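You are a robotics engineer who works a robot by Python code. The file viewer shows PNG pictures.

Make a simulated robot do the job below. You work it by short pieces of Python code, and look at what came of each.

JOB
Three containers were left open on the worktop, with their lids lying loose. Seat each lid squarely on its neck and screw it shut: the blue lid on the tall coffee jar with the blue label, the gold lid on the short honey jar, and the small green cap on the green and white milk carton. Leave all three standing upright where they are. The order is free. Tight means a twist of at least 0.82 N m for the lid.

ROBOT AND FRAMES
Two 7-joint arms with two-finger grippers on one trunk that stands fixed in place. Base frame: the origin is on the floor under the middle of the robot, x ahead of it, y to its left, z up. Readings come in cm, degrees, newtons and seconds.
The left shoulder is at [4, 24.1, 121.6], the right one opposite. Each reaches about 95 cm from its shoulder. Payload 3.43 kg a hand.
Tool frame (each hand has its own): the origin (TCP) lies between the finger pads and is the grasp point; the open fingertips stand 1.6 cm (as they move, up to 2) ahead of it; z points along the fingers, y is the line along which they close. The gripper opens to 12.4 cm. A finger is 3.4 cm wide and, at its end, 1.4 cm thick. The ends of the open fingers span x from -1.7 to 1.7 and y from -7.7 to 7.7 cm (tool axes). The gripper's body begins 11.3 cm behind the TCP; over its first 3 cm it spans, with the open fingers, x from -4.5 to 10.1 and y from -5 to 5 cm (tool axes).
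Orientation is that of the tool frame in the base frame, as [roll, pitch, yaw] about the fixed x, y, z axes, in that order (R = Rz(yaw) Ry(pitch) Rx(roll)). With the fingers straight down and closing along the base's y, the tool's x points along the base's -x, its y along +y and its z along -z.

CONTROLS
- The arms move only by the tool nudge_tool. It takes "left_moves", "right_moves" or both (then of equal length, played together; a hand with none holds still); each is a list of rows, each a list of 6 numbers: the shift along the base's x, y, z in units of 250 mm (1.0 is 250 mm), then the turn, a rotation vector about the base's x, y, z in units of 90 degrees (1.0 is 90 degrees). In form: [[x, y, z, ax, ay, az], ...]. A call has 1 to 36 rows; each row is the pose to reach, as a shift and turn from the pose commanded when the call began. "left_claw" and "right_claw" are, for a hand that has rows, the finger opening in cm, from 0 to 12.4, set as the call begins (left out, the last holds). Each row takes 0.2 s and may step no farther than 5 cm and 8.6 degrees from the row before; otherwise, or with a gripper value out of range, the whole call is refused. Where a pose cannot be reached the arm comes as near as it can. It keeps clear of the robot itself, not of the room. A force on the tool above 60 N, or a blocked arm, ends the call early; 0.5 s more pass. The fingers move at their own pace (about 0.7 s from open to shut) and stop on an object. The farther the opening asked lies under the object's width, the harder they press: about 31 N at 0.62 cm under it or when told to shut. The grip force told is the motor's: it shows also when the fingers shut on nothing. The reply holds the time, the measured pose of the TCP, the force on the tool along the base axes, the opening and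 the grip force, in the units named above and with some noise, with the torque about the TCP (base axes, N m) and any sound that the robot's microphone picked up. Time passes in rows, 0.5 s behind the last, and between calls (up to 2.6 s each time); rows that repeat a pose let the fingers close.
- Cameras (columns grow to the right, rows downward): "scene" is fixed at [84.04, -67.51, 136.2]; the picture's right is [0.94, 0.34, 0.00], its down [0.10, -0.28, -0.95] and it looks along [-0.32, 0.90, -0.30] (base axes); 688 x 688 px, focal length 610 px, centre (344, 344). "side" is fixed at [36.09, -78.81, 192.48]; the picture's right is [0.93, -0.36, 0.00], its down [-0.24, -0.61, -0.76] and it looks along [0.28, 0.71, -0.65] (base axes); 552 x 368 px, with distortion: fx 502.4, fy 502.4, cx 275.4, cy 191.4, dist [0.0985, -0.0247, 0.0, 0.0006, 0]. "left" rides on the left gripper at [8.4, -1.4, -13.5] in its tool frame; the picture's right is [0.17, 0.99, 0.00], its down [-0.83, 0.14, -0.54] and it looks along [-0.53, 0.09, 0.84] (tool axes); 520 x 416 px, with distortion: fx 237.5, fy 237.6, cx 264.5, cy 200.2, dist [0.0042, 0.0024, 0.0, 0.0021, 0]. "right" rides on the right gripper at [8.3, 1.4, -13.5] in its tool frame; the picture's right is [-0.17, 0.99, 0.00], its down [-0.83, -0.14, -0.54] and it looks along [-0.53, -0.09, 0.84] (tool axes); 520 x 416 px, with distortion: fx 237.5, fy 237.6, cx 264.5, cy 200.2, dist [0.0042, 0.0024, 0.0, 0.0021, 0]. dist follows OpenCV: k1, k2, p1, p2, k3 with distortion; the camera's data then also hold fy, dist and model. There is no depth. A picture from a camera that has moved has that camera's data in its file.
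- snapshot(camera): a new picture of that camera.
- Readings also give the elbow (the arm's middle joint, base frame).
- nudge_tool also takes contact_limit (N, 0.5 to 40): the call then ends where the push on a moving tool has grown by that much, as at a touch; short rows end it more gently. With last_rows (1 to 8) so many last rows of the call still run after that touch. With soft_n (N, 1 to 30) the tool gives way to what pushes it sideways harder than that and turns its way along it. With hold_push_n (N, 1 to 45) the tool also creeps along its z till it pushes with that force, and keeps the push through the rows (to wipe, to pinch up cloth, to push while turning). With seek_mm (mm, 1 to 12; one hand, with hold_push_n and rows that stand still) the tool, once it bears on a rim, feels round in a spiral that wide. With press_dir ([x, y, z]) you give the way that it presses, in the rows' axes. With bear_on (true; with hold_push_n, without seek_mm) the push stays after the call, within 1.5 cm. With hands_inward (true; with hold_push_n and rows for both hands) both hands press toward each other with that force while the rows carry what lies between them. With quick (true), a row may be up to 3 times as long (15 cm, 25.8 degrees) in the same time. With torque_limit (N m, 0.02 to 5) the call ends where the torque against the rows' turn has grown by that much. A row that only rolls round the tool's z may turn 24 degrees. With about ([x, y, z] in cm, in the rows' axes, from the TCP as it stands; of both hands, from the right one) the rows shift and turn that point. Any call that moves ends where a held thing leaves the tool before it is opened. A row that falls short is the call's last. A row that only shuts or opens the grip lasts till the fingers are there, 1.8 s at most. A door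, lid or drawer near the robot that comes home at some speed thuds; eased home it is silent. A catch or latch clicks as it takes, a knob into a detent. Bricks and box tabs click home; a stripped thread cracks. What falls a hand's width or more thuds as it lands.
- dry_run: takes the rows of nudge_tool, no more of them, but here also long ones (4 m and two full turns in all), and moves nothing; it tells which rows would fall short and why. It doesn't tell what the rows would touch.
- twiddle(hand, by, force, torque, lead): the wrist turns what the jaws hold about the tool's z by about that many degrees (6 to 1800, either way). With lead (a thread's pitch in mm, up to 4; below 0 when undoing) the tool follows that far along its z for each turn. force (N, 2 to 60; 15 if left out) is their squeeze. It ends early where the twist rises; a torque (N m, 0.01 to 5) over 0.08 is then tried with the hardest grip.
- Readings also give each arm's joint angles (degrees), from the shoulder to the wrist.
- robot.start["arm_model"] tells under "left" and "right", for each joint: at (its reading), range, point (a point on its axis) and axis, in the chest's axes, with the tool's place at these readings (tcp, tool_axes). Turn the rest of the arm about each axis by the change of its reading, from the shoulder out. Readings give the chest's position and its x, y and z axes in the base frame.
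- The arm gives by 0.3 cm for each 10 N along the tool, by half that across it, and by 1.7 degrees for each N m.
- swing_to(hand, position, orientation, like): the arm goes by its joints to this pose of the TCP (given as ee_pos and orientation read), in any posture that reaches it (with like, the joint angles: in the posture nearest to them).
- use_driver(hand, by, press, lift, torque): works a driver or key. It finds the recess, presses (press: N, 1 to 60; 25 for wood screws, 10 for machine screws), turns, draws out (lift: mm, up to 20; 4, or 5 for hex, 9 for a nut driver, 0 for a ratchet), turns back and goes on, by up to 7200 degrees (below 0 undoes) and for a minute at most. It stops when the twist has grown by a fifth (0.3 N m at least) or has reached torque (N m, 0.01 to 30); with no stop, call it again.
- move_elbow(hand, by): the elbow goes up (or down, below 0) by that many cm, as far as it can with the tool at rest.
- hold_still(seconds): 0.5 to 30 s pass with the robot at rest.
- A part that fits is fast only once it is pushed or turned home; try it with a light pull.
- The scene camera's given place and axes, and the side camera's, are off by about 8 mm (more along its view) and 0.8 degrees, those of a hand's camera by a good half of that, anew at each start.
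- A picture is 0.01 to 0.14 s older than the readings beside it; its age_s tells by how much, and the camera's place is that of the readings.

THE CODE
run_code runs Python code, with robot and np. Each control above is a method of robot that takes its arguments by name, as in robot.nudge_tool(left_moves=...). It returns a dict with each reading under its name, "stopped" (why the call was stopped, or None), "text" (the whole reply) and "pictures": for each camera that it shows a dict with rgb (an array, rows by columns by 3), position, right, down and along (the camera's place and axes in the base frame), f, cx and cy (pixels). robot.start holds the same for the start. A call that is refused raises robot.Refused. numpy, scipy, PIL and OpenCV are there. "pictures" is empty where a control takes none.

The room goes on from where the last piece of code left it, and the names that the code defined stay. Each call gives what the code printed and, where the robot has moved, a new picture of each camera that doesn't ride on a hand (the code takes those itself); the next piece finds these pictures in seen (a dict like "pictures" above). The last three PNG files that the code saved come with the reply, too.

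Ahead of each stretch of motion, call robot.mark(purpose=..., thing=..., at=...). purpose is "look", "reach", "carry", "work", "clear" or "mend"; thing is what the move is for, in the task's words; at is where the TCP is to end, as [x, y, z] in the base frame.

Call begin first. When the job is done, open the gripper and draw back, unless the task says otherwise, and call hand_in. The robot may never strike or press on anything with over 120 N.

Request:
begin()

```text
The code runs in /workdir/runs/start0.
time: 0.0
left_ee_pos: [29.52, 16.84, 129.35]
left_orientation: [-180.0, -0.1, -170.2]
left_contact_force: [0.1, 0.7, -0.2]
left_wrist_torque: [0.02, -0.02, 0.01]
left_width: 12.39
left_grip_force: 0.1
left_joint angles: [126.5, 42.8, -71.7, 117.2, -100.9, 145.1, -139.6]
left_elbow: [26.52, 46.92, 139.72]
right_ee_pos: [32.61, -9.36, 131.11]
right_orientation: [180.0, 0.0, -170.4]
right_contact_force: [-0.2, 0.2, 0.0]
right_wrist_torque: [0.02, 0.0, 0.05]
right_width: 12.4
right_grip_force: 0.0
right_joint angles: [134.7, 31.5, -83.6, 106.5, -91.9, 132.2, -154.4]
right_elbow: [26.99, -40.79, 145.03]
chest position: [0.01, -0.08, 121.6]
chest axes: [[1.0, 0.0, 0.0], [0.0, 1.0, 0.0], [0.0, 0.0, 1.0]]
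at 0 s; pictures: scene, side
```

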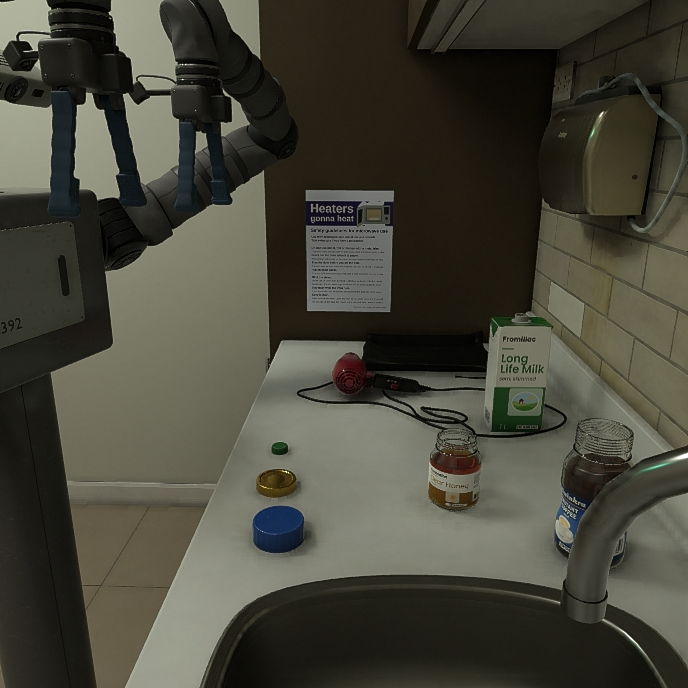

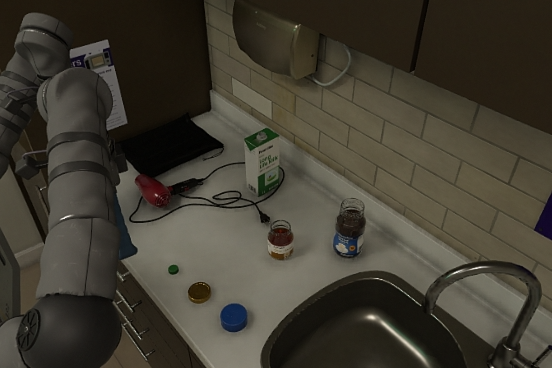

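```python
import numpy as np, cv2, json
from PIL import Image
s=robot.start
print(s.keys())
for k,v in s['pictures'].items():
    print(k,{a:(b if a!='rgb' else b.shape) for a,b in v.items()})
print(json.dumps(s['arm_model'],default=str))
P0={}
for c in ['scene','side','left','right']:
    r=robot.snapshot(camera=c)
    P0[c]=r['pictures'][c]
    print(c,{a:(b if a!='rgb' else b.shape) for a,b in P0[c].items()})
print(r['text'])
Image.fromarray(P0['left']['rgb']).resize((1040,832),Image.LANCZOS).save('l.png')
Image.fromarray(P0['right']['rgb']).resize((1040,832),Image.LANCZOS).save('r.png')
Image.fromarray(P0['side']['rgb']).resize((1656,1104),Image.LANCZOS).save('s.png')
```

```text
dict_keys(['stopped', 'text', 'time', 'left_ee_pos', 'left_orientation', 'left_contact_force', 'left_wrist_torque', 'left_width', 'left_grip_force', 'left_joint angles', 'left_elbow', 'right_ee_pos', 'right_orientation', 'right_contact_force', 'right_wrist_torque', 'right_width', 'right_grip_force', 'right_joint angles', 'right_elbow', 'chest position', 'chest axes', 'pictures', 'arm_model'])
scene {'position': array([ 84.04, -67.51, 136.2 ]), 'right': array([0.9412, 0.3377, 0.    ]), 'down': array([ 0.1011, -0.2817, -0.9542]), 'along': array([-0.3222,  0.8981, -0.2993]), 'f': 609.6, 'cx': 344.0, 'cy': 344.0, 'age_s': 0.046, 'rgb': (688, 688, 3)}
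right {'position': array([ 24.32,  -9.43, 144.59]), 'right': array([-3.0e-04,  1.0e+00,  2.3e-03]), 'down': array([ 0.8425, -0.001 ,  0.5388]), 'along': array([ 0.5388,  0.0021, -0.8425]), 'f': 237.5, 'cx': 264.5, 'cy': 200.2, 'fy': 237.6, 'dist': array([0.0042, 0.0024, 0.    , 0.0021, 0.    ]), 'model': 'radial', 'age_s': 0.03, 'rgb': (416, 520, 3)}
left {'position': array([ 21.73,  14.  , 142.95]), 'right': array([-0.3319,  0.9433, -0.0028]), 'down': array([0.7945, 0.2812, 0.5382]), 'along': array([ 0.5085,  0.1765, -0.8428]), 'f': 237.5, 'cx': 264.5, 'cy': 200.2, 'fy': 237.6, 'dist': array([0.0042, 0.0024, 0.    , 0.0021, 0.    ]), 'model': 'radial', 'age_s': 0.035, 'rgb': (416, 520, 3)}
side {'position': array([ 36.09, -78.81, 192.48]), 'right': array([ 0.9313, -0.3641,  0.    ]), 'down': array([-0.2374, -0.6071, -0.7583]), 'along': array([ 0.2761,  0.7063, -0.6519]), 'f': 502.4, 'cx': 275.4, 'cy': 191.4, 'fy': 502.4, 'dist': array([ 0.0985, -0.0247,  0.    ,  0.0006,  0.    ]), 'model': 'radial', 'age_s': 0.037, 'rgb': (368, 552, 3)}
{"left": {"at": [126.48, 42.85, -71.69, 117.23, -100.94, 145.08, -139.58], "range": [[-66.0, 170.0], [-23.0, 147.0], [-147.0, 147.0], [2.0, 144.0], [-164.0, 164.0], [-164.0, 164.0], [-172.0, 172.0]], "point": [[4.0, 16.83, 0.0], [4.0, 24.12, 0.0], [10.48, 31.6, 4.79], [26.63, 46.86, 17.95], [29.02, 37.85, 23.98], [29.6, 16.81, 32.27], [29.6, 16.8, 26.77]], "axis": [[0.0, -1.0, 0.0], [-0.5946, 0.0, 0.804], [-0.5895, -0.6801, -0.4359], [0.7362, -0.2303, -0.6363], [-0.0258, 0.9301, -0.3665], [0.441, 0.7464, 0.4984], [0.0006, 0.002, 1.0]], "slides": [false, false, false, false, false, false, false], "tcp": [29.59, 16.76, 7.77], "tool_axes": [[-0.9853, -0.1708, 0.0009], [-0.1708, 0.9853, -0.0019], [-0.0006, -0.002, -1.0]]}, "right": {"at": [134.71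, 31.54, -83.61, 106.55, -91.9, 132.2, -154.38], "range": [[-66.0, 170.0], [-23.0, 147.0], [-147.0, 147.0], [2.0, 144.0], [-164.0, 164.0], [-164.0, 164.0], [-172.0, 172.0]], "point": [[4.0, -16.84, 0.0], [4.0, -24.13, 0.0], [10.66, -29.87, 6.59], [27.09, -40.64, 23.35], [30.3, -31.22, 28.27], [32.71, -9.48, 34.05], [32.71, -9.47, 28.55]], "axis": [[0.0, -1.0, 0.0], [0.7036, 0.0, -0.7106], [0.6057, -0.5231, 0.5996], [-0.7406, -0.0949, 0.6652], [0.1065, 0.9609, 0.2557], [-0.4997, 0.7085, -0.4983], [-0.0004, 0.0023, -1.0]], "slides": [false, false, false, false, false, false, false], "tcp": [32.7, -9.42, 9.55], "tool_axes": [[-0.986, -0.1669, 0.0], [-0.1669, 0.986, 0.0024], [-0.0004, 0.0023, -1.0]]}}
scene {'position': array([ 84.04, -67.51, 136.2 ]), 'right': array([0.9412, 0.3377, 0.    ]), 'down': array([ 0.1011, -0.2817, -0.9542]), 'along': array([-0.3222,  0.8981, -0.2993]), 'f': 609.6, 'cx': 344.0, 'cy': 344.0, 'age_s': 0.046, 'rgb': (688, 688, 3)}
side {'position': array([ 36.09, -78.81, 192.48]), 'right': array([ 0.9313, -0.3641,  0.    ]), 'down': array([-0.2374, -0.6071, -0.7583]), 'along': array([ 0.2761,  0.7063, -0.6519]), 'f': 502.4, 'cx': 275.4, 'cy': 191.4, 'fy': 502.4, 'dist': array([ 0.0985, -0.0247,  0.    ,  0.0006,  0.    ]), 'model': 'radial', 'age_s': 0.037, 'rgb': (368, 552, 3)}
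left {'position': array([ 21.73,  14.  , 142.95]), 'right': array([-0.3319,  0.9433, -0.0028]), 'down': array([0.7945, 0.2812, 0.5382]), 'along': array([ 0.5085,  0.1765, -0.8428]), 'f': 237.5, 'cx': 264.5, 'cy': 200.2, 'fy': 237.6, 'dist': array([0.0042, 0.0024, 0.    , 0.0021, 0.    ]), 'model': 'radial', 'age_s': 0.035, 'rgb': (416, 520, 3)}
right {'position': array([ 24.32,  -9.43, 144.59]), 'right': array([-3.0e-04,  1.0e+00,  2.3e-03]), 'down': array([ 0.8425, -0.001 ,  0.5388]), 'along': array([ 0.5388,  0.0021, -0.8425]), 'f': 237.5, 'cx': 264.5, 'cy': 200.2, 'fy': 237.6, 'dist': array([0.0042, 0.0024, 0.    , 0.0021, 0.    ]), 'model': 'radial', 'age_s': 0.03, 'rgb': (416, 520, 3)}
taken
at 0 s; pictures: l.png, r.png, s.png
```

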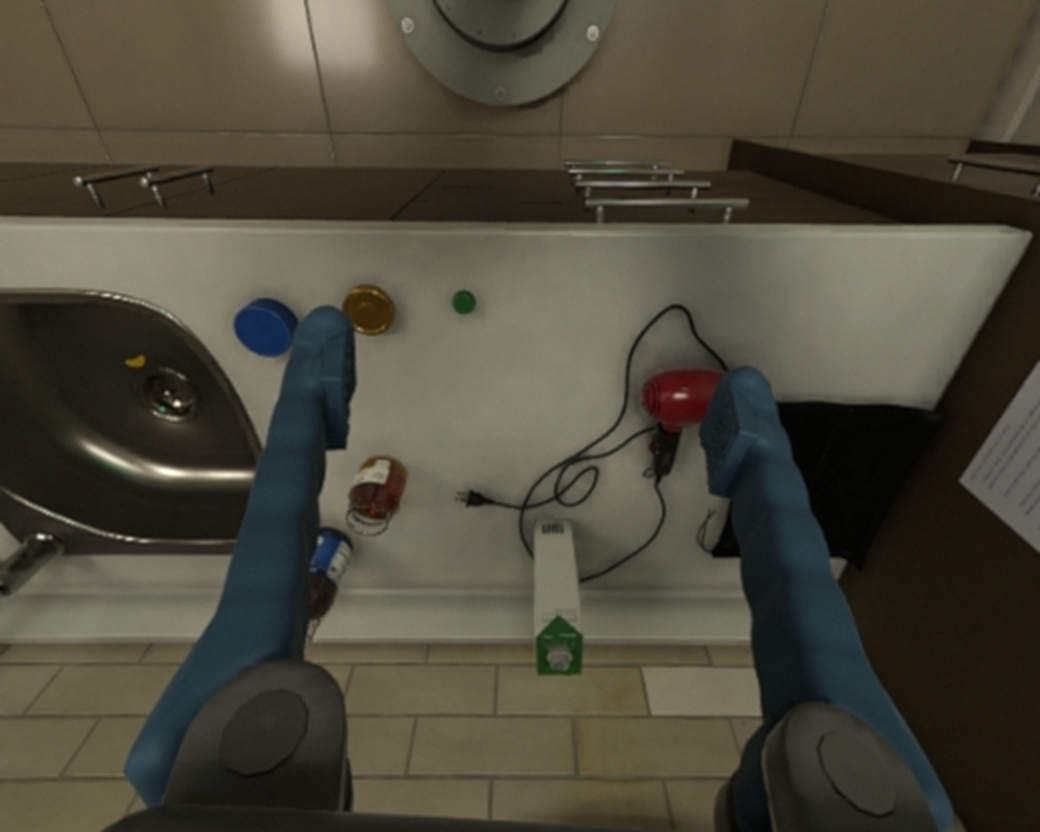

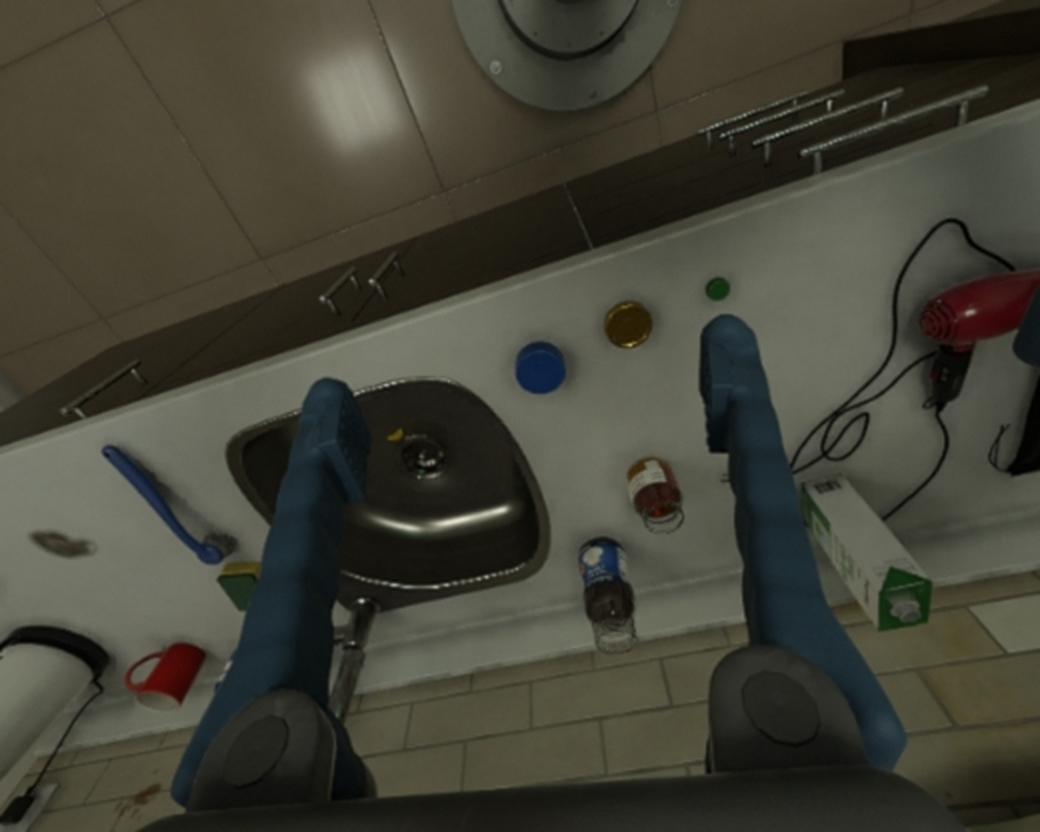

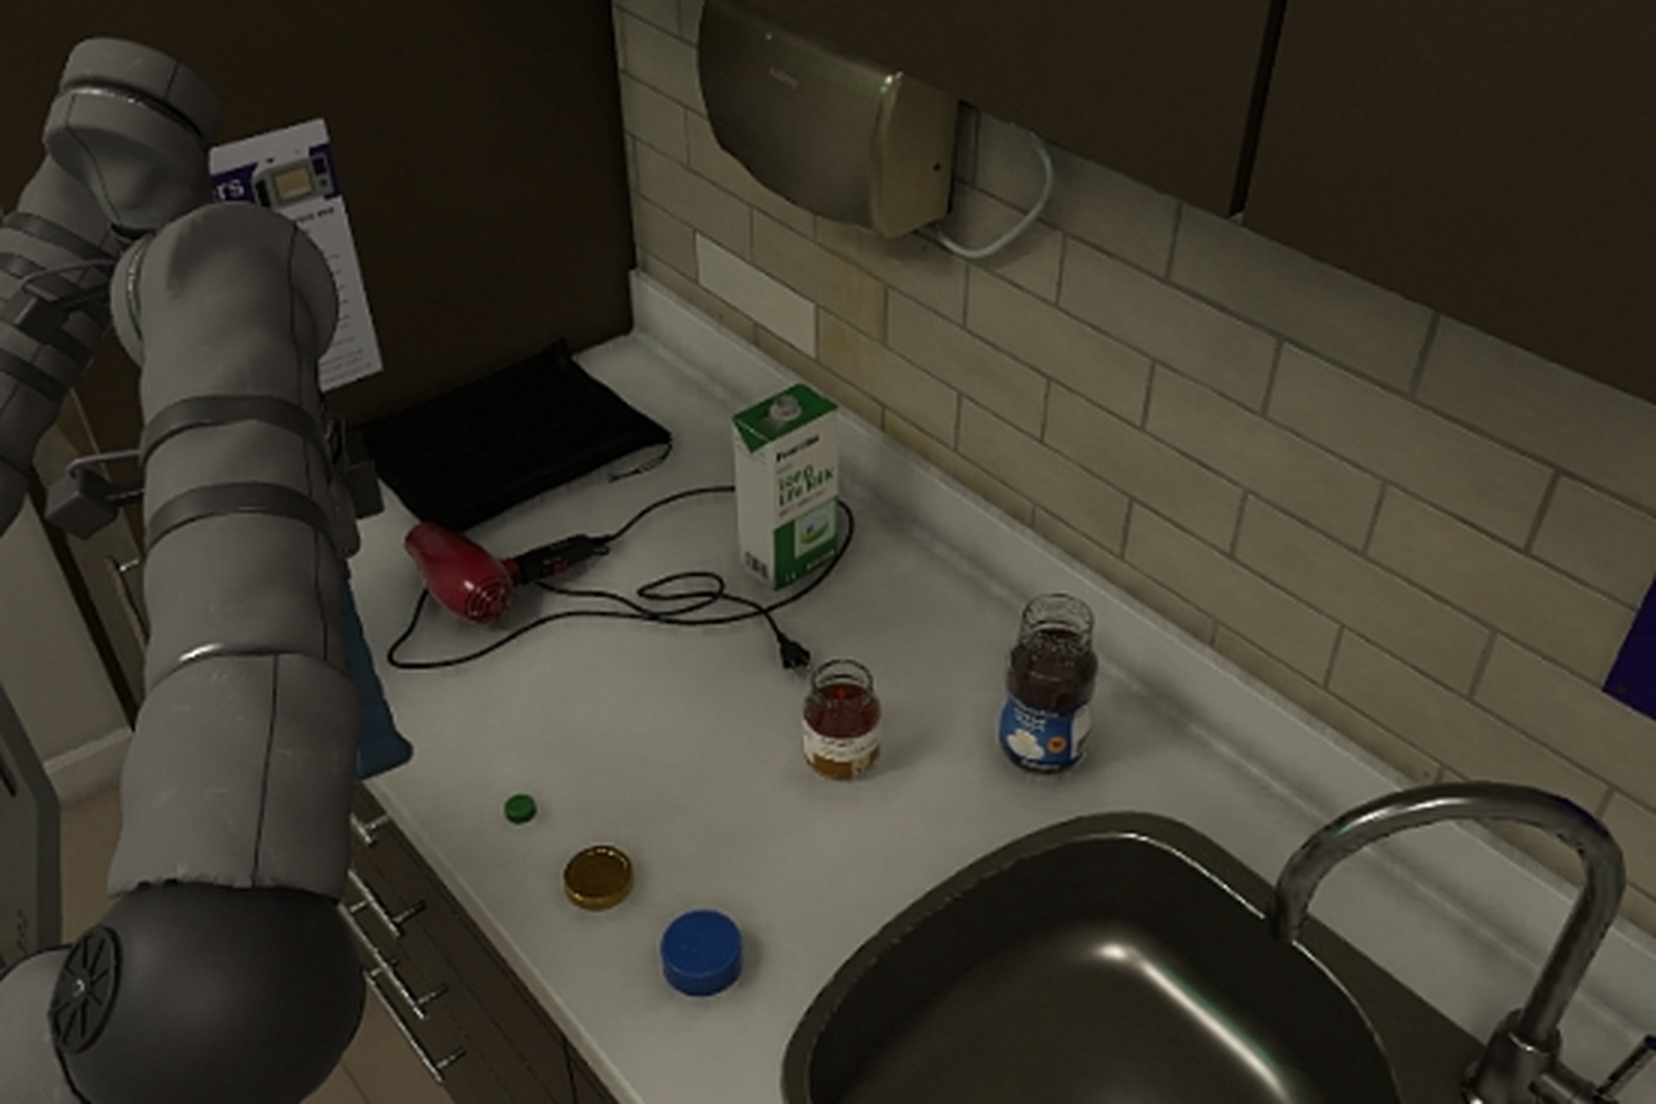

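```python
from PIL import ImageDraw
from scipy.spatial.transform import Rotation as Rot
from scipy.optimize import least_squares
def snap(c,n=6):
    ims=[];ps=[]
    for i in range(n):
        p=robot.snapshot(camera=c)['pictures'][c]; ims.append(p['rgb'].astype(float)); ps.append(p)
    p=dict(p); p['rgb']=np.mean(ims,0)
    for k in ['position','right','down','along']:
        p[k]=np.mean([q[k] for q in ps],0)
    return p
def KD(p):
    K=np.array([[p['f'],0,p['cx']],[0,p.get('fy',p['f']),p['cy']],[0,0,1.]]); D=np.array(p.get('dist',np.zeros(5)),float)
    return K,D
def Rc(p):
    M=np.array([p['right'],p['down'],p['along']],float); U,_,V=np.linalg.svd(M); return U@V
def proj(p,X):
    X=np.atleast_2d(np.array(X,float)); K,D=KD(p)
    Y=(X-p['position'])@Rc(p).T
    return cv2.projectPoints(Y,np.zeros(3),np.zeros(3),K,D)[0][:,0,:]
def ray(p,u,v):
    K,D=KD(p); x=cv2.undistortPoints(np.array([[[u,v]]],float),K,D)[0,0]
    d=Rc(p).T@np.array([x[0],x[1],1]); return d/np.linalg.norm(d)
def onz(p,u,v,z):
    d=ray(p,u,v); return p['position']+d*(z-p['position'][2])/d[2]
def tri(obs):
    A=np.zeros((3,3));b=np.zeros(3)
    for p,u,v in obs:
        d=ray(p,u,v);M=np.eye(3)-np.outer(d,d);A+=M;b+=M@p['position']
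    X=np.linalg.solve(A,b)
    return X,[np.round(proj(p,X)[0]-[u,v],1) for p,u,v in obs]
def crop(p,u0,v0,w,h,sc,gain=1.0,gamma=0.8,pts=None,step=10,curves=None):
    im=np.clip(255*(np.clip(p['rgb']*gain,0,255)/255.)**gamma,0,255).astype(np.uint8)
    im=Image.fromarray(im).crop((u0,v0,u0+w,v0+h)).resize((w*sc,h*sc),Image.BICUBIC)
    d=ImageDraw.Draw(im)
    # pixel coordinate u (centre of pixel index u) -> (u-u0+.5)*sc
    for u in range((u0//step+1)*step,u0+w,step):
        x=(u-u0+.5)*sc; d.line([x,0,x,6],fill='yellow'); d.text((x-8,7),str(u),fill='yellow')
    for v in range((v0//step+1)*step,v0+h,step):
        y=(v-v0+.5)*sc; d.line([0,y,6,y],fill='yellow'); d.text((8,y-5),str(v),fill='yellow')
    if pts is not None:
        for u,v in pts:
            x=(u-u0+.5)*sc;y=(v-v0+.5)*sc; d.ellipse([x-1.2,y-1.2,x+1.2,y+1.2],fill='red')
    return im
def mosaic(ims,cols):
    w=max(i.width for i in ims);h=max(i.height for i in ims);rows=(len(ims)+cols-1)//cols
    M=Image.new('RGB',(w*cols,h*rows))
    for k,i in enumerate(ims): M.paste(i,((k%cols)*w,(k//cols)*h))
    return M
P0={c:snap(c,8) for c in ['scene','side','left','right']}
mosaic([crop(P0['scene'],230,430,100,130,7),crop(P0['scene'],405,410,100,130,7)],2).save('a.png')
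mosaic([crop(P0['scene'],470,295,100,160,7),crop(P0['scene'],545,410,100,160,7)],2).save('b.png')
mosaic([crop(P0['side'],155,250,100,90,7),crop(P0['side'],260,185,110,90,7),crop(P0['right'],245,125,130,80,6),crop(P0['left'],110,120,130,80,6)],2).save('c.png')
```

```text
at 0 s; pictures: a.png, b.png, c.png
```

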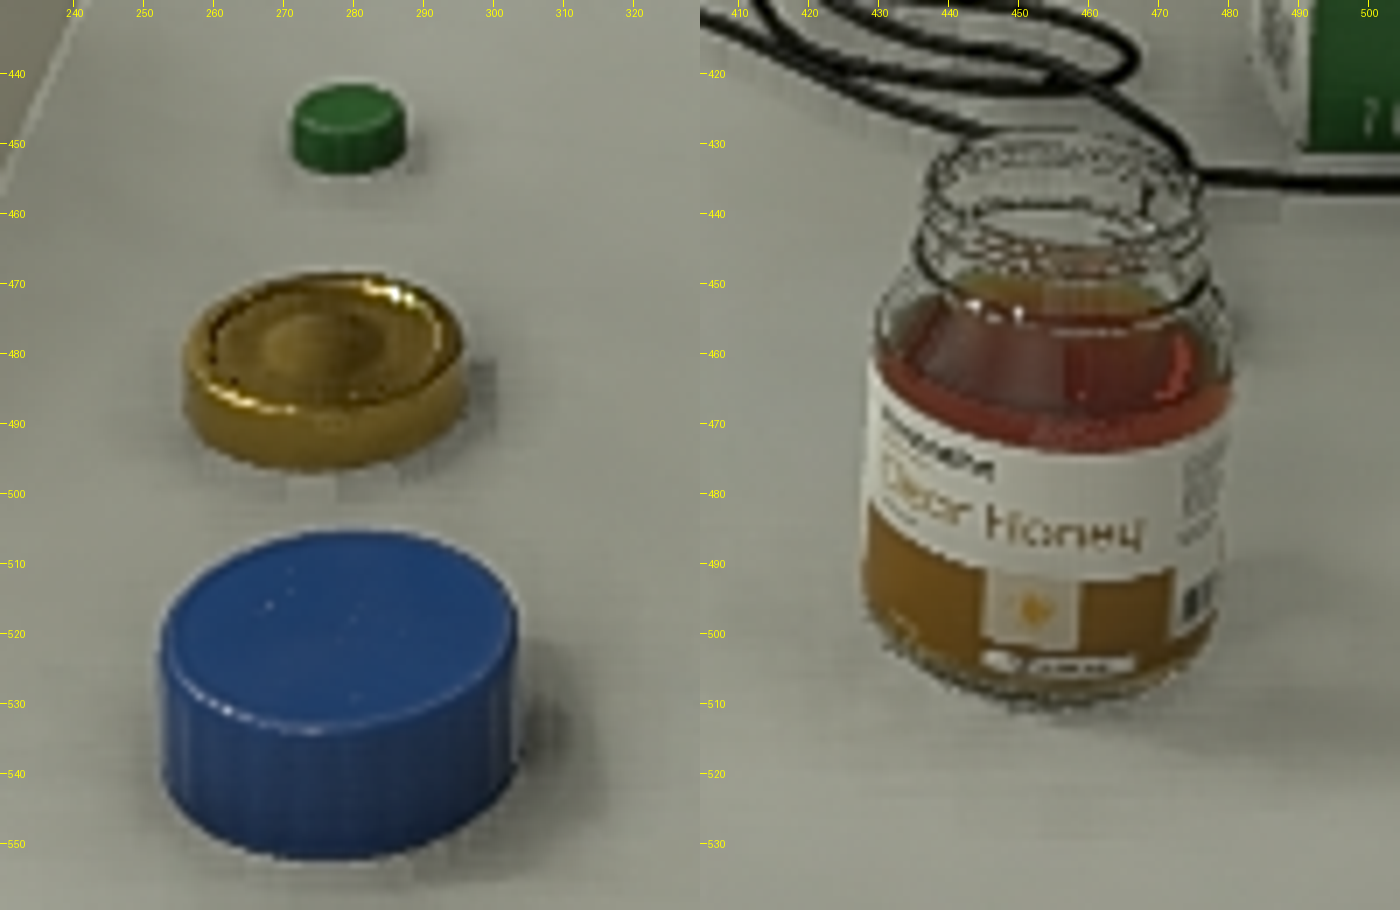

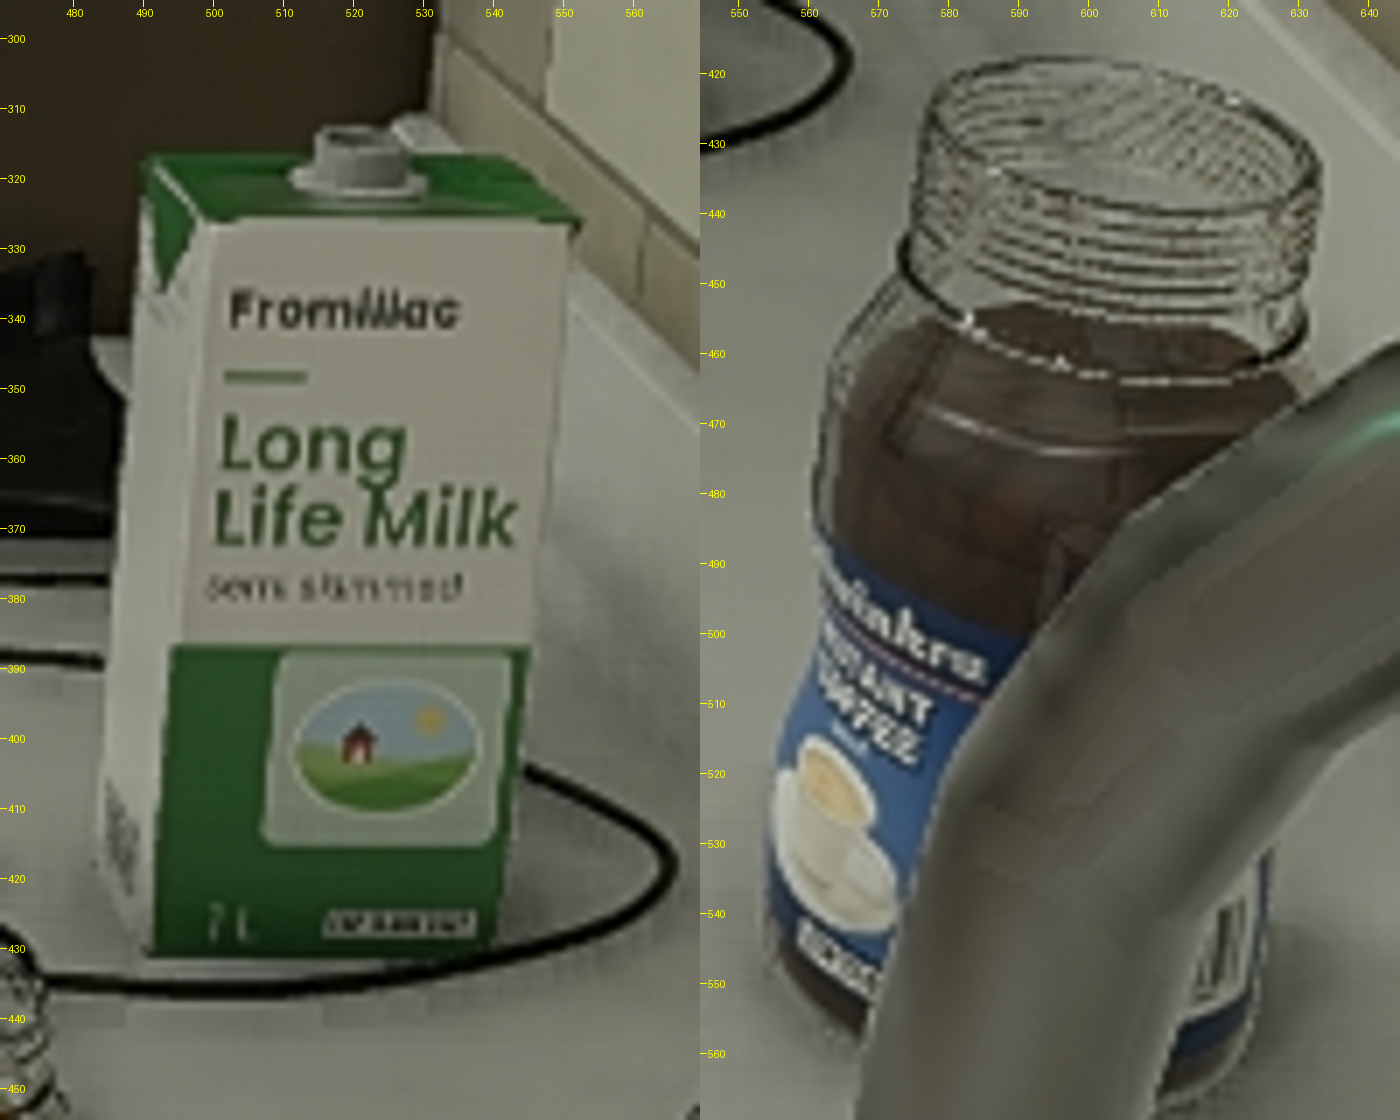

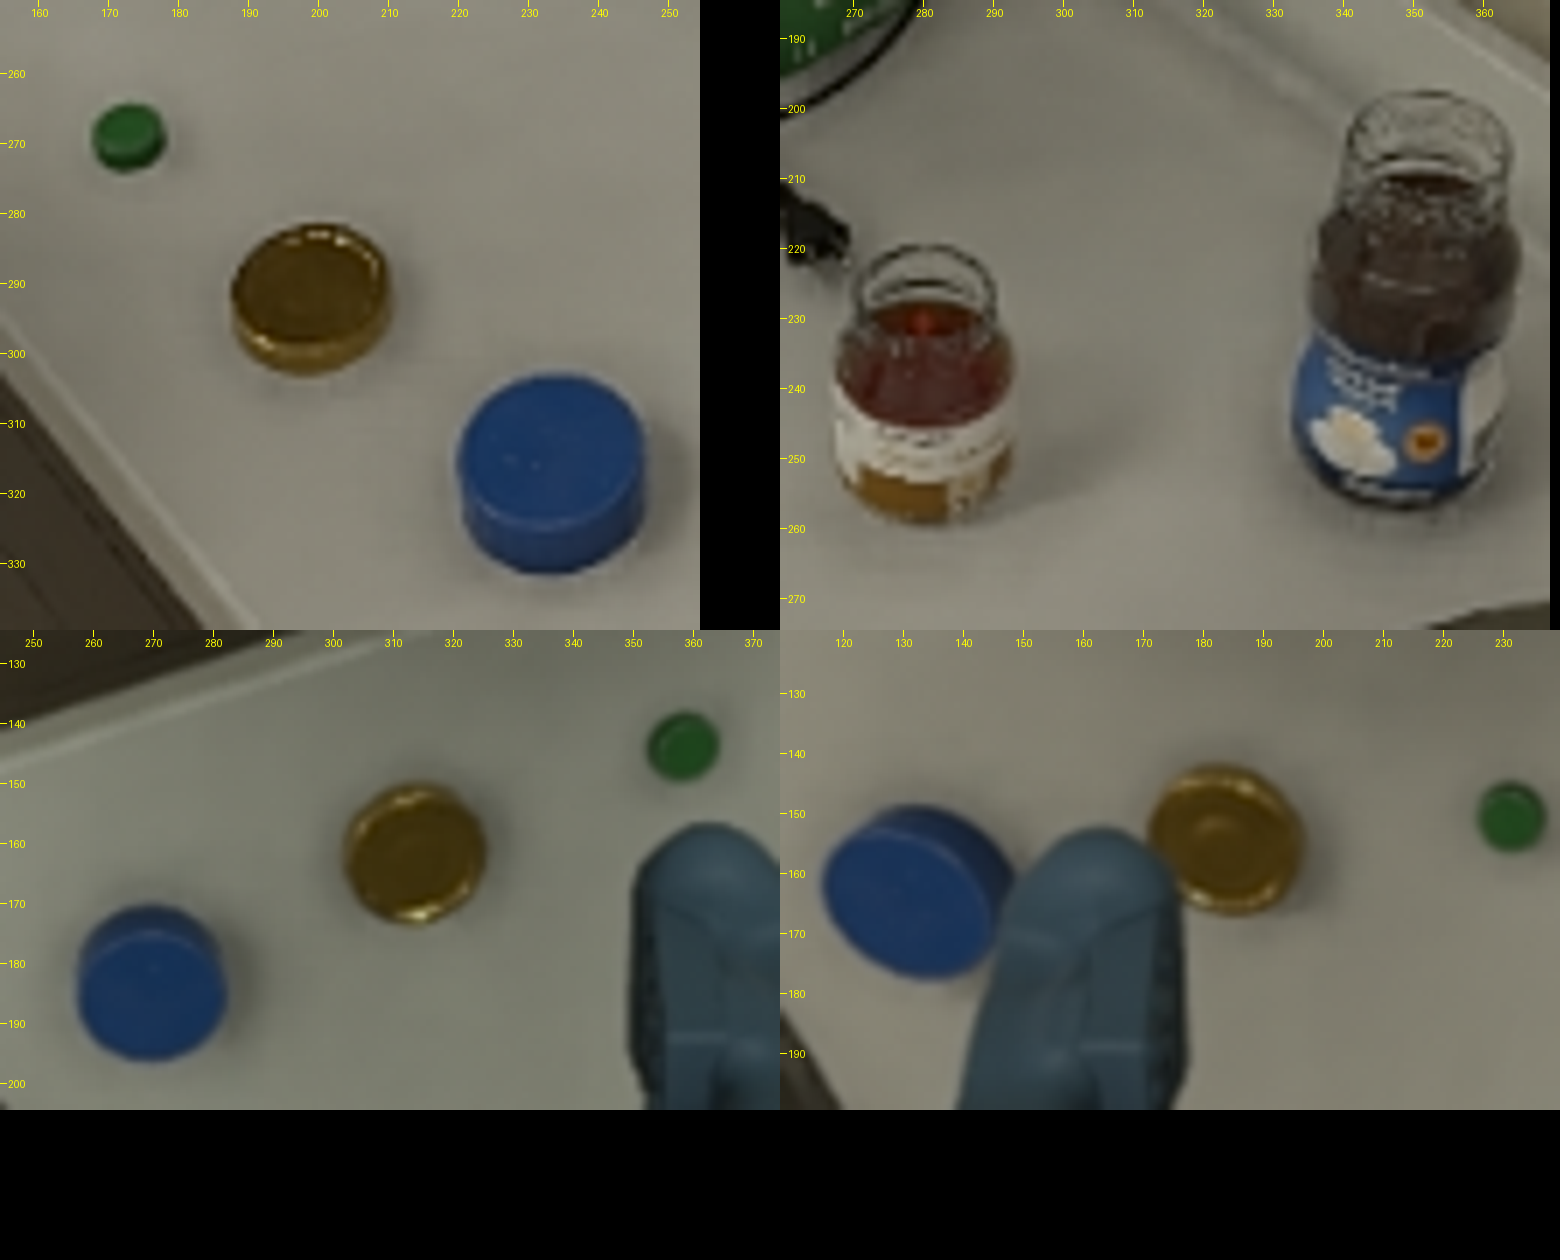

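```python
mosaic([crop(P0['right'],280,220,80,115,8,1.3),crop(P0['right'],390,220,90,115,8,1.3)],2).save('a.png')
mosaic([crop(P0['left'],150,220,70,125,8,1.3),crop(P0['left'],240,220,70,125,8,1.3),crop(P0['side'],230,110,70,125,8,1.3)],3).save('b.png')
crop(P0['scene'],30,140,220,110,7,1.5).save('c.png')
```

```text
at 0 s; pictures: a.png, b.png, c.png
```

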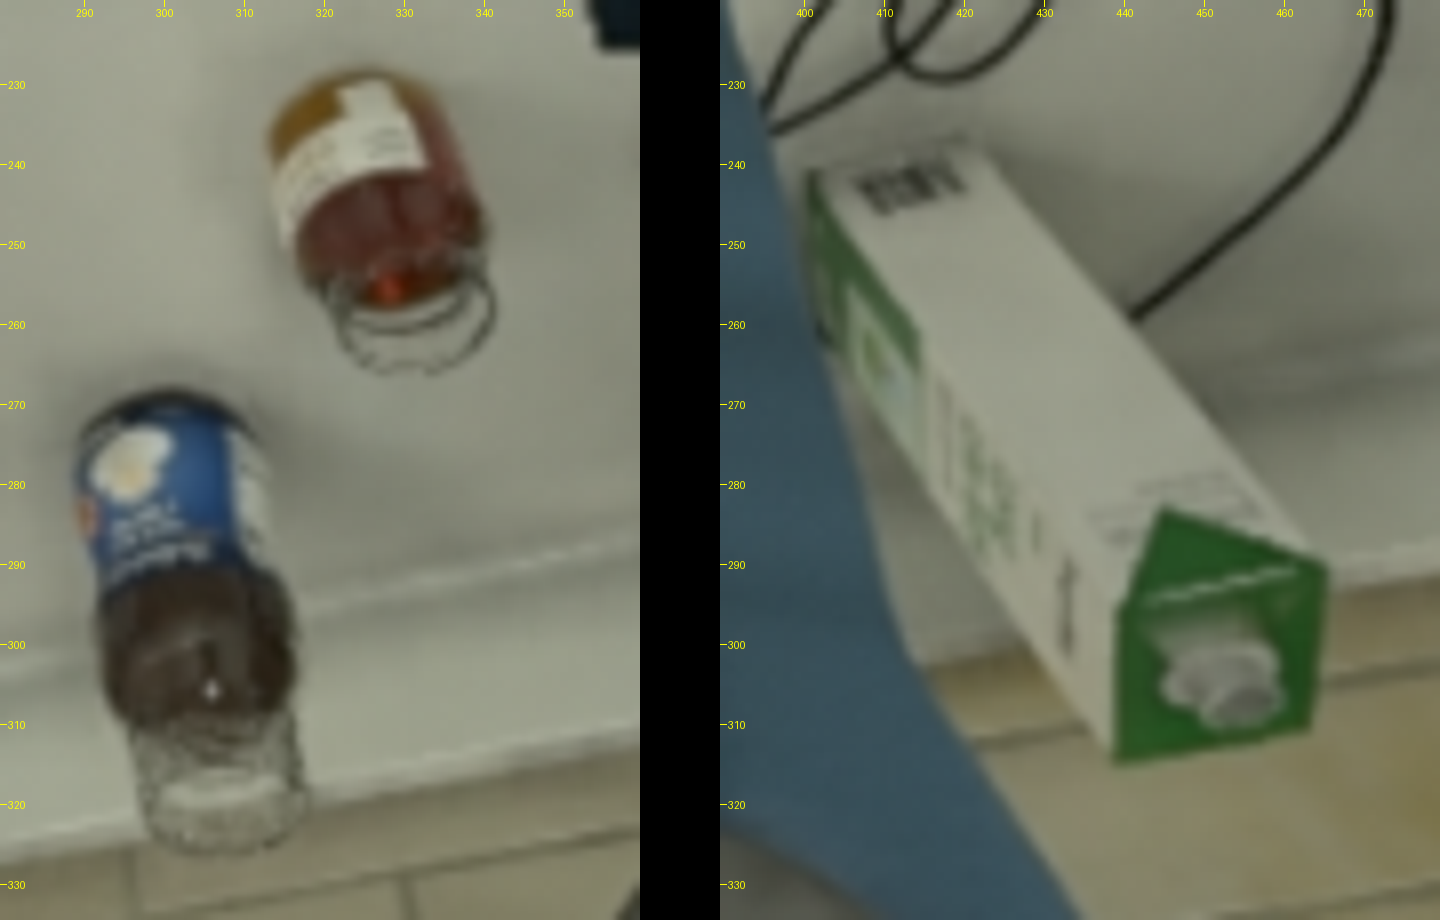

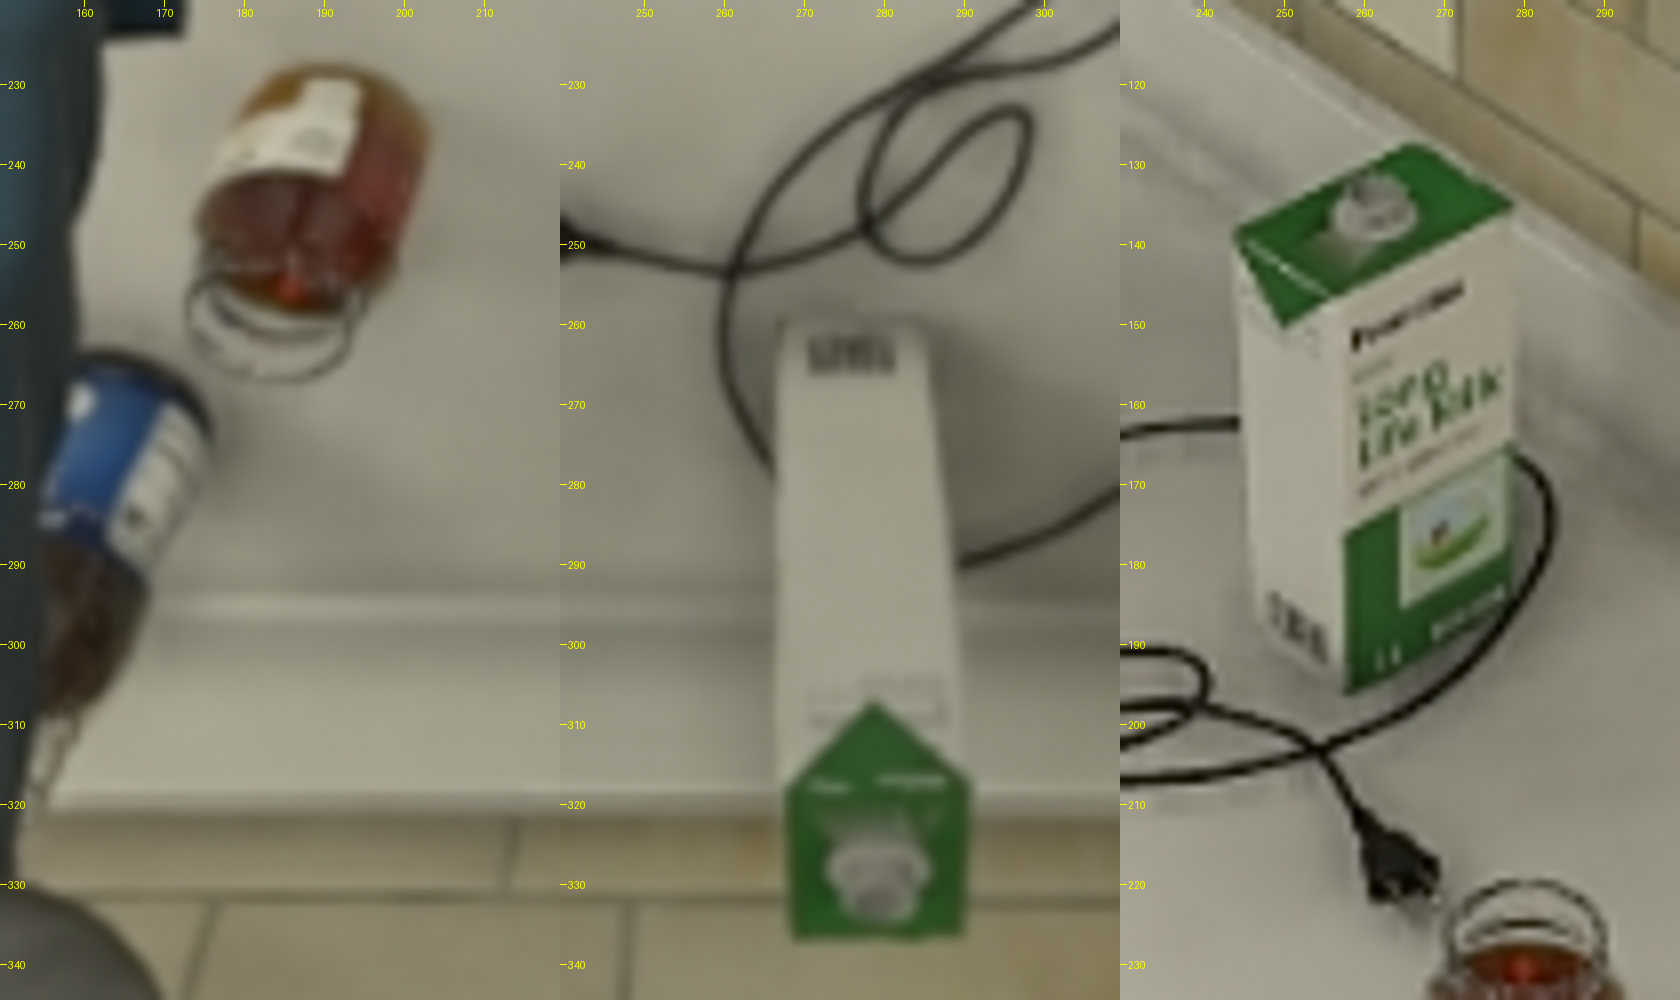

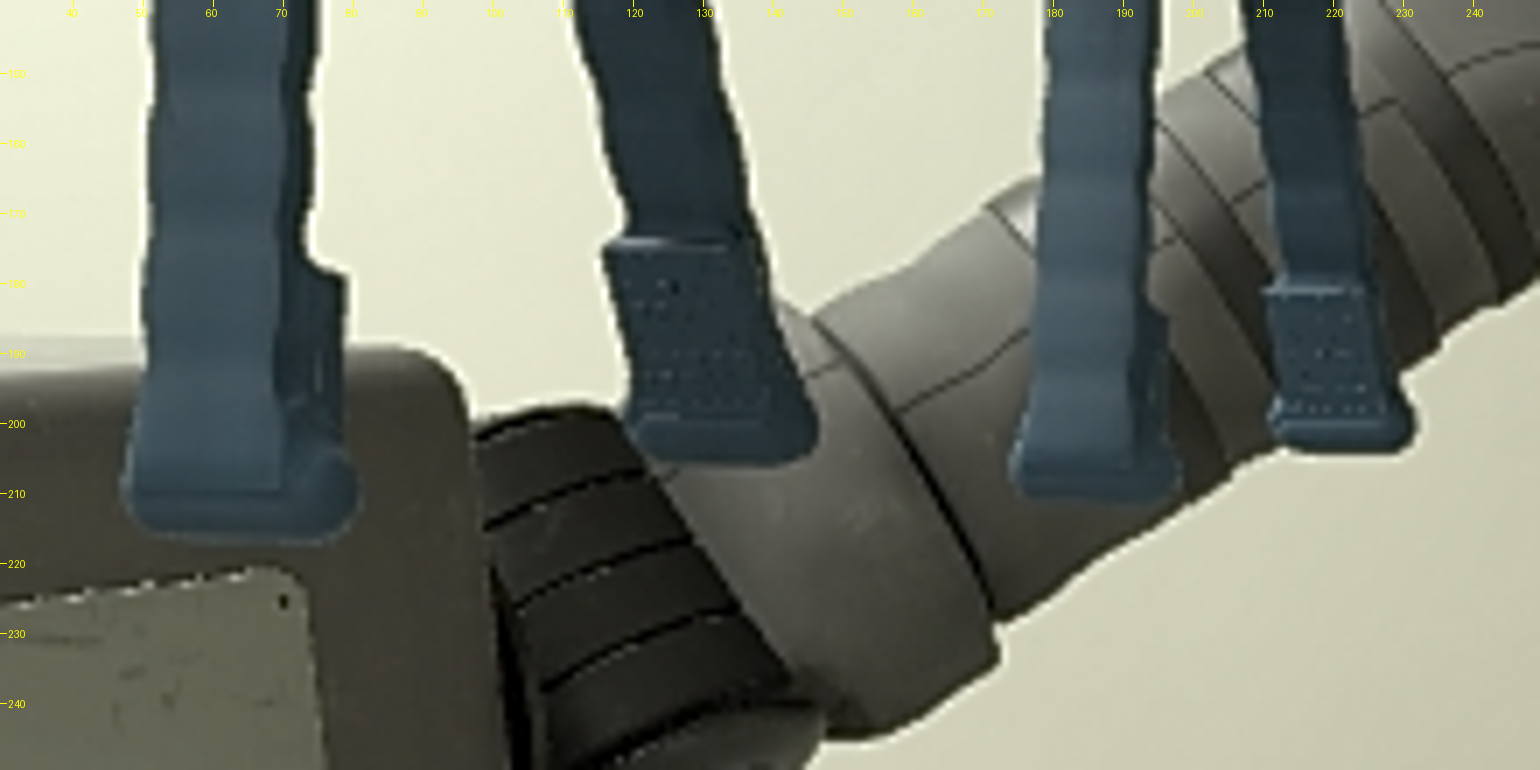

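```python
OBS={
'green':dict(scene=(279.2,445.0),side=(172.7,268.0),right=(358.4,144.3),left=(231.3,151.2)),
'gold':dict(scene=(275.7,478.6),side=(198.8,290.5),right=(313.8,162.4),left=(183.1,154.9)),
'blue':dict(scene=(278,519.5),side=(233.3,313.9),right=(269.8,185.3),left=(131.5,165.0)),
'honey':dict(scene=(456.3,436.5),side=(280.3,227.3),right=(331.3,259.3),left=(183.0,259.8)),
'coffee':dict(scene=(605,428.7),side=(352.2,205.5),right=(307.5,320.5)),
'spout':dict(scene=(521,313.8),side=(261.5,133.8),right=(454.7,307.5),left=(279.3,331.8)),
'A':dict(scene=(498,325.8),side=(256.7,146.5),right=(439,295.3),left=(267.7,318)),
'B':dict(scene=(490,316.5),side=(243.5,138.7),right=(465.5,290.3),left=(290.8,317.5)),
'C':dict(scene=(541,316.5),side=(266.3,127),right=(463,310.7),left=(290,336.7)),
'D':dict(scene=(552.3,326),side=(278.8,135),right=(438.5,315.3),left=(268.3,337)),
'E':dict(scene=(491,431.2),side=(257.7,196.5),right=(400.3,240.7),left=(267,259.5)),
'flap':dict(scene=(492.7,336.5),side=(250,150.5),right=(445,282.6),left=(278.7,306.8)),
'cross':dict(side=(254.3,203),left=(261,253.5)),
}
def Rof(o): return Rot.from_euler('xyz',o,degrees=True).as_matrix()
def tp(r,h,x): return np.array(r[h+'_ee_pos'])+Rof(r[h+'_orientation'])@np.array(x,float)
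KN=[('scene',tp(s,'right',[0,-6.95,.9]),(64.3,210.5)),('scene',tp(s,'right',[0,6.95,.9]),(132.3,200.6)),('scene',tp(s,'left',[0,-6.95,.9]),(186,206.5)),('scene',tp(s,'left',[0,6.95,.9]),(221.3,200.3))]
for c,X,uv in KN: print(proj(P0[c],X),uv)
for k,o in OBS.items(): 
    X,e=tri([(P0[c],*uv) for c,uv in o.items()]); print(k,X.round(2),e)
def corr(p,d):
    q=dict(p); R=Rc(p); R2=Rot.from_rotvec(np.radians(d[3:6])).as_matrix()@R
    q['position']=p['position']+R.T@d[:3]; q['right'],q['down'],q['along']=R2; return q
cams=['scene','side','left','right']; keys=list(OBS)
def res(x):
    d=x[:24].reshape(4,6); X=x[24:].reshape(-1,3); out=[]
    Q={c:corr(P0[c],d[i]) for i,c in enumerate(cams)}
    for i,c in enumerate(cams):
        k=1 if i<2 else .55
        out+=list(d[i]/(k*np.array([.5,.5,.9,.5,.5,.5])))
    for j,k in enumerate(keys):
        for c,uv in OBS[k].items(): out+=list((proj(Q[c],X[j])[0]-uv)/.5)
    for c,Xk,uv in KN: out+=list((proj(Q[c],Xk)[0]-uv)/1.0)
    return np.array(out)
x0=np.r_[np.zeros(24),np.concatenate([tri([(P0[c],*uv) for c,uv in OBS[k].items()])[0] for k in keys])]
so=least_squares(res,x0); print(so.cost); DC=dict(zip(cams,so.x[:24].reshape(4,6))); print({k:v.round(2) for k,v in DC.items()})
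cov=np.linalg.inv(so.jac.T@so.jac); sd=np.sqrt(np.diag(cov))[24:].reshape(-1,3)
PT=dict(zip(keys,so.x[24:].reshape(-1,3)))
for j,k in enumerate(keys): print(k,PT[k].round(2),sd[j].round(2))
Q0={c:corr(P0[c],DC[c]) for c in cams}
```

```text
[[ 58.57879339 212.51935217]] (64.3, 210.5)
[[126.23887158 202.40702544]] (132.3, 200.6)
[[179.59459833 208.347526  ]] (186, 206.5)
[[214.9264216  201.24381136]] (221.3, 200.3)
green [43.33 13.12 90.44] [array([-3.3,  2.4]), array([ 1.5, -1.5]), array([ 1.7, -0.3]), array([-0.6,  0.1])]
gold [47.73  2.91 90.86] [array([-3.3,  1.4]), array([ 1.5, -1. ]), array([ 0.9, -0.2]), array([-0. ,  0.1])]
blue [53.45 -7.81 92.08] [array([-2.7,  0.9]), array([ 1.5, -1.1]), array([0.6, 0. ]), array([-0.1, -0.6])]
honey [72.47  9.01 98.93] [array([-3.3,  1.1]), array([ 2.3, -2. ]), array([ 0.9, -0.2]), array([-0.4, -1.3])]
coffee [ 90.1    3.15 105.58] [array([-6. ,  0.9]), array([ 2.8, -1.2]), array([ 0.6, -0.5])]
spout [ 77.86  37.37 109.6 ] [array([-3.8,  2.2]), array([ 2.3, -2.4]), array([1.7, 0.2]), array([-0.9, -1.5])]
A [ 74.73  33.12 108.48] [array([-2.8,  1.2]), array([ 2.1, -1.8]), array([1.9, 0.2]), array([-0.9, -1.9])]
B [ 72.65  38.46 108.48] [array([-3.4,  1.6]), array([ 2.5, -2.4]), array([ 1.9, -0.2]), array([-1. , -1.7])]
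C [ 81.05  41.73 108.41] [array([-3.6,  1.6]), array([ 2.4, -2. ]), array([2.1, 0.3]), array([-1. , -1.7])]
D [ 83.07  36.3  108.41] [array([-4. ,  1.1]), array([ 2.8, -1.9]), array([1.9, 0.2]), array([-0.8, -1.9])]
E [74.78 33.23 89.13] [array([-3.6,  1.2]), array([ 2.5, -1.4]), array([1.4, 0.1]), array([-0.3, -1. ])]
flap [ 73.62  35.84 105.63] [array([-3.5,  1.7]), array([ 2.3, -2.1]), array([1.5, 0.1]), array([-0.7, -1.4])]
cross [71.98 30.25 89.86] [array([ 0.6, -1.5]), array([-0.4, -1.6])]
10.215355717366126
{'scene': array([ 0.01, -0.  ,  0.48,  0.02,  0.56,  0.3 ]), 'side': array([-0.1 , -0.25, -0.85, -0.11, -0.15, -0.02]), 'left': array([-0.19, -0.1 ,  0.37, -0.1 ,  0.07, -0.18]), 'right': array([ 0.06, -0.09, -0.3 , -0.05, -0.16,  0.  ])}
green [43.05 13.   90.81] [0.21 0.26 0.26]
gold [47.48  2.88 91.07] [0.21 0.23 0.25]
blue [53.2  -7.8  92.21] [0.22 0.22 0.25]
honey [72.07  8.93 99.22] [0.25 0.27 0.27]
coffee [ 89.81   3.23 105.87] [0.32 0.29 0.3 ]
spout [ 77.23  36.93 110.04] [0.27 0.37 0.28]
A [ 74.11  32.71 108.88] [0.25 0.35 0.27]
B [ 72.06  37.99 108.92] [0.25 0.37 0.27]
C [ 80.37  41.21 108.86] [0.28 0.4  0.29]
D [ 82.45  35.9  108.8 ] [0.29 0.38 0.29]
E [74.26 32.88 89.66] [0.28 0.39 0.34]
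flap [ 73.04  35.43 106.08] [0.25 0.36 0.28]
cross [72.03 30.06 90.1 ] [0.33 0.4  0.42]
at 0 s; pictures: none, as the robot has not moved
```

```python
crop(P0['scene'],380,0,308,360,4,1.8,step=20).save('a.png')
crop(P0['side'],180,0,372,368,4,1.8,step=20).save('b.png')
crop(P0['scene'],0,0,320,300,4,1.8,step=20).save('c.png')
def dist(c,k): 
    p=Q0[c]; return (PT[k]-p['position'])@p['along']/p['f']
for k,w,h in [('green',16.4,6.3),('gold',40.2,8.3),('blue',51,19.3),('honey',39.5,0),('coffee',56,0),('spout',13.3,0)]:
    d=ray(Q0['scene'],*OBS[k]['scene']); sx=np.sqrt(1+((OBS[k]['scene'][0]-344)/609.6)**2)
    print(k,w*dist('scene',k)/sx, h/np.linalg.norm(proj(Q0['scene'],PT[k])-proj(Q0['scene'],PT[k]-[0,0,1])))
ZT=89.6
for uv in [(130,684),(282,341)]: print('front edge',onz(Q0['scene'],*uv,ZT))
for uv in [(10,113),(500,117),(200,294),(370,296)]: print('left cam',onz(Q0['left'],*uv,ZT))
```

```text
green 2.6411817617281272 1.1311354572837005
gold 5.775950477327932 1.3552288389700833
blue 6.349956666996527 2.7944490525802737
honey 5.286112503724783 0.0
coffee 5.909857482976373 0.0
spout 2.1591616615680738 0.0
front edge [ 50.33697918 -32.68828619  89.6       ]
front edge [16.64245231 68.38331995 89.6       ]
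left cam [ 50.91745695 -33.96971796  89.6       ]
left cam [17.28228128 65.32563797 89.6       ]
left cam [98.39920584 16.19770986 89.6       ]
left cam [79.3559281  73.15607458 89.6       ]
at 0 s; pictures: a.png, b.png, c.png
```

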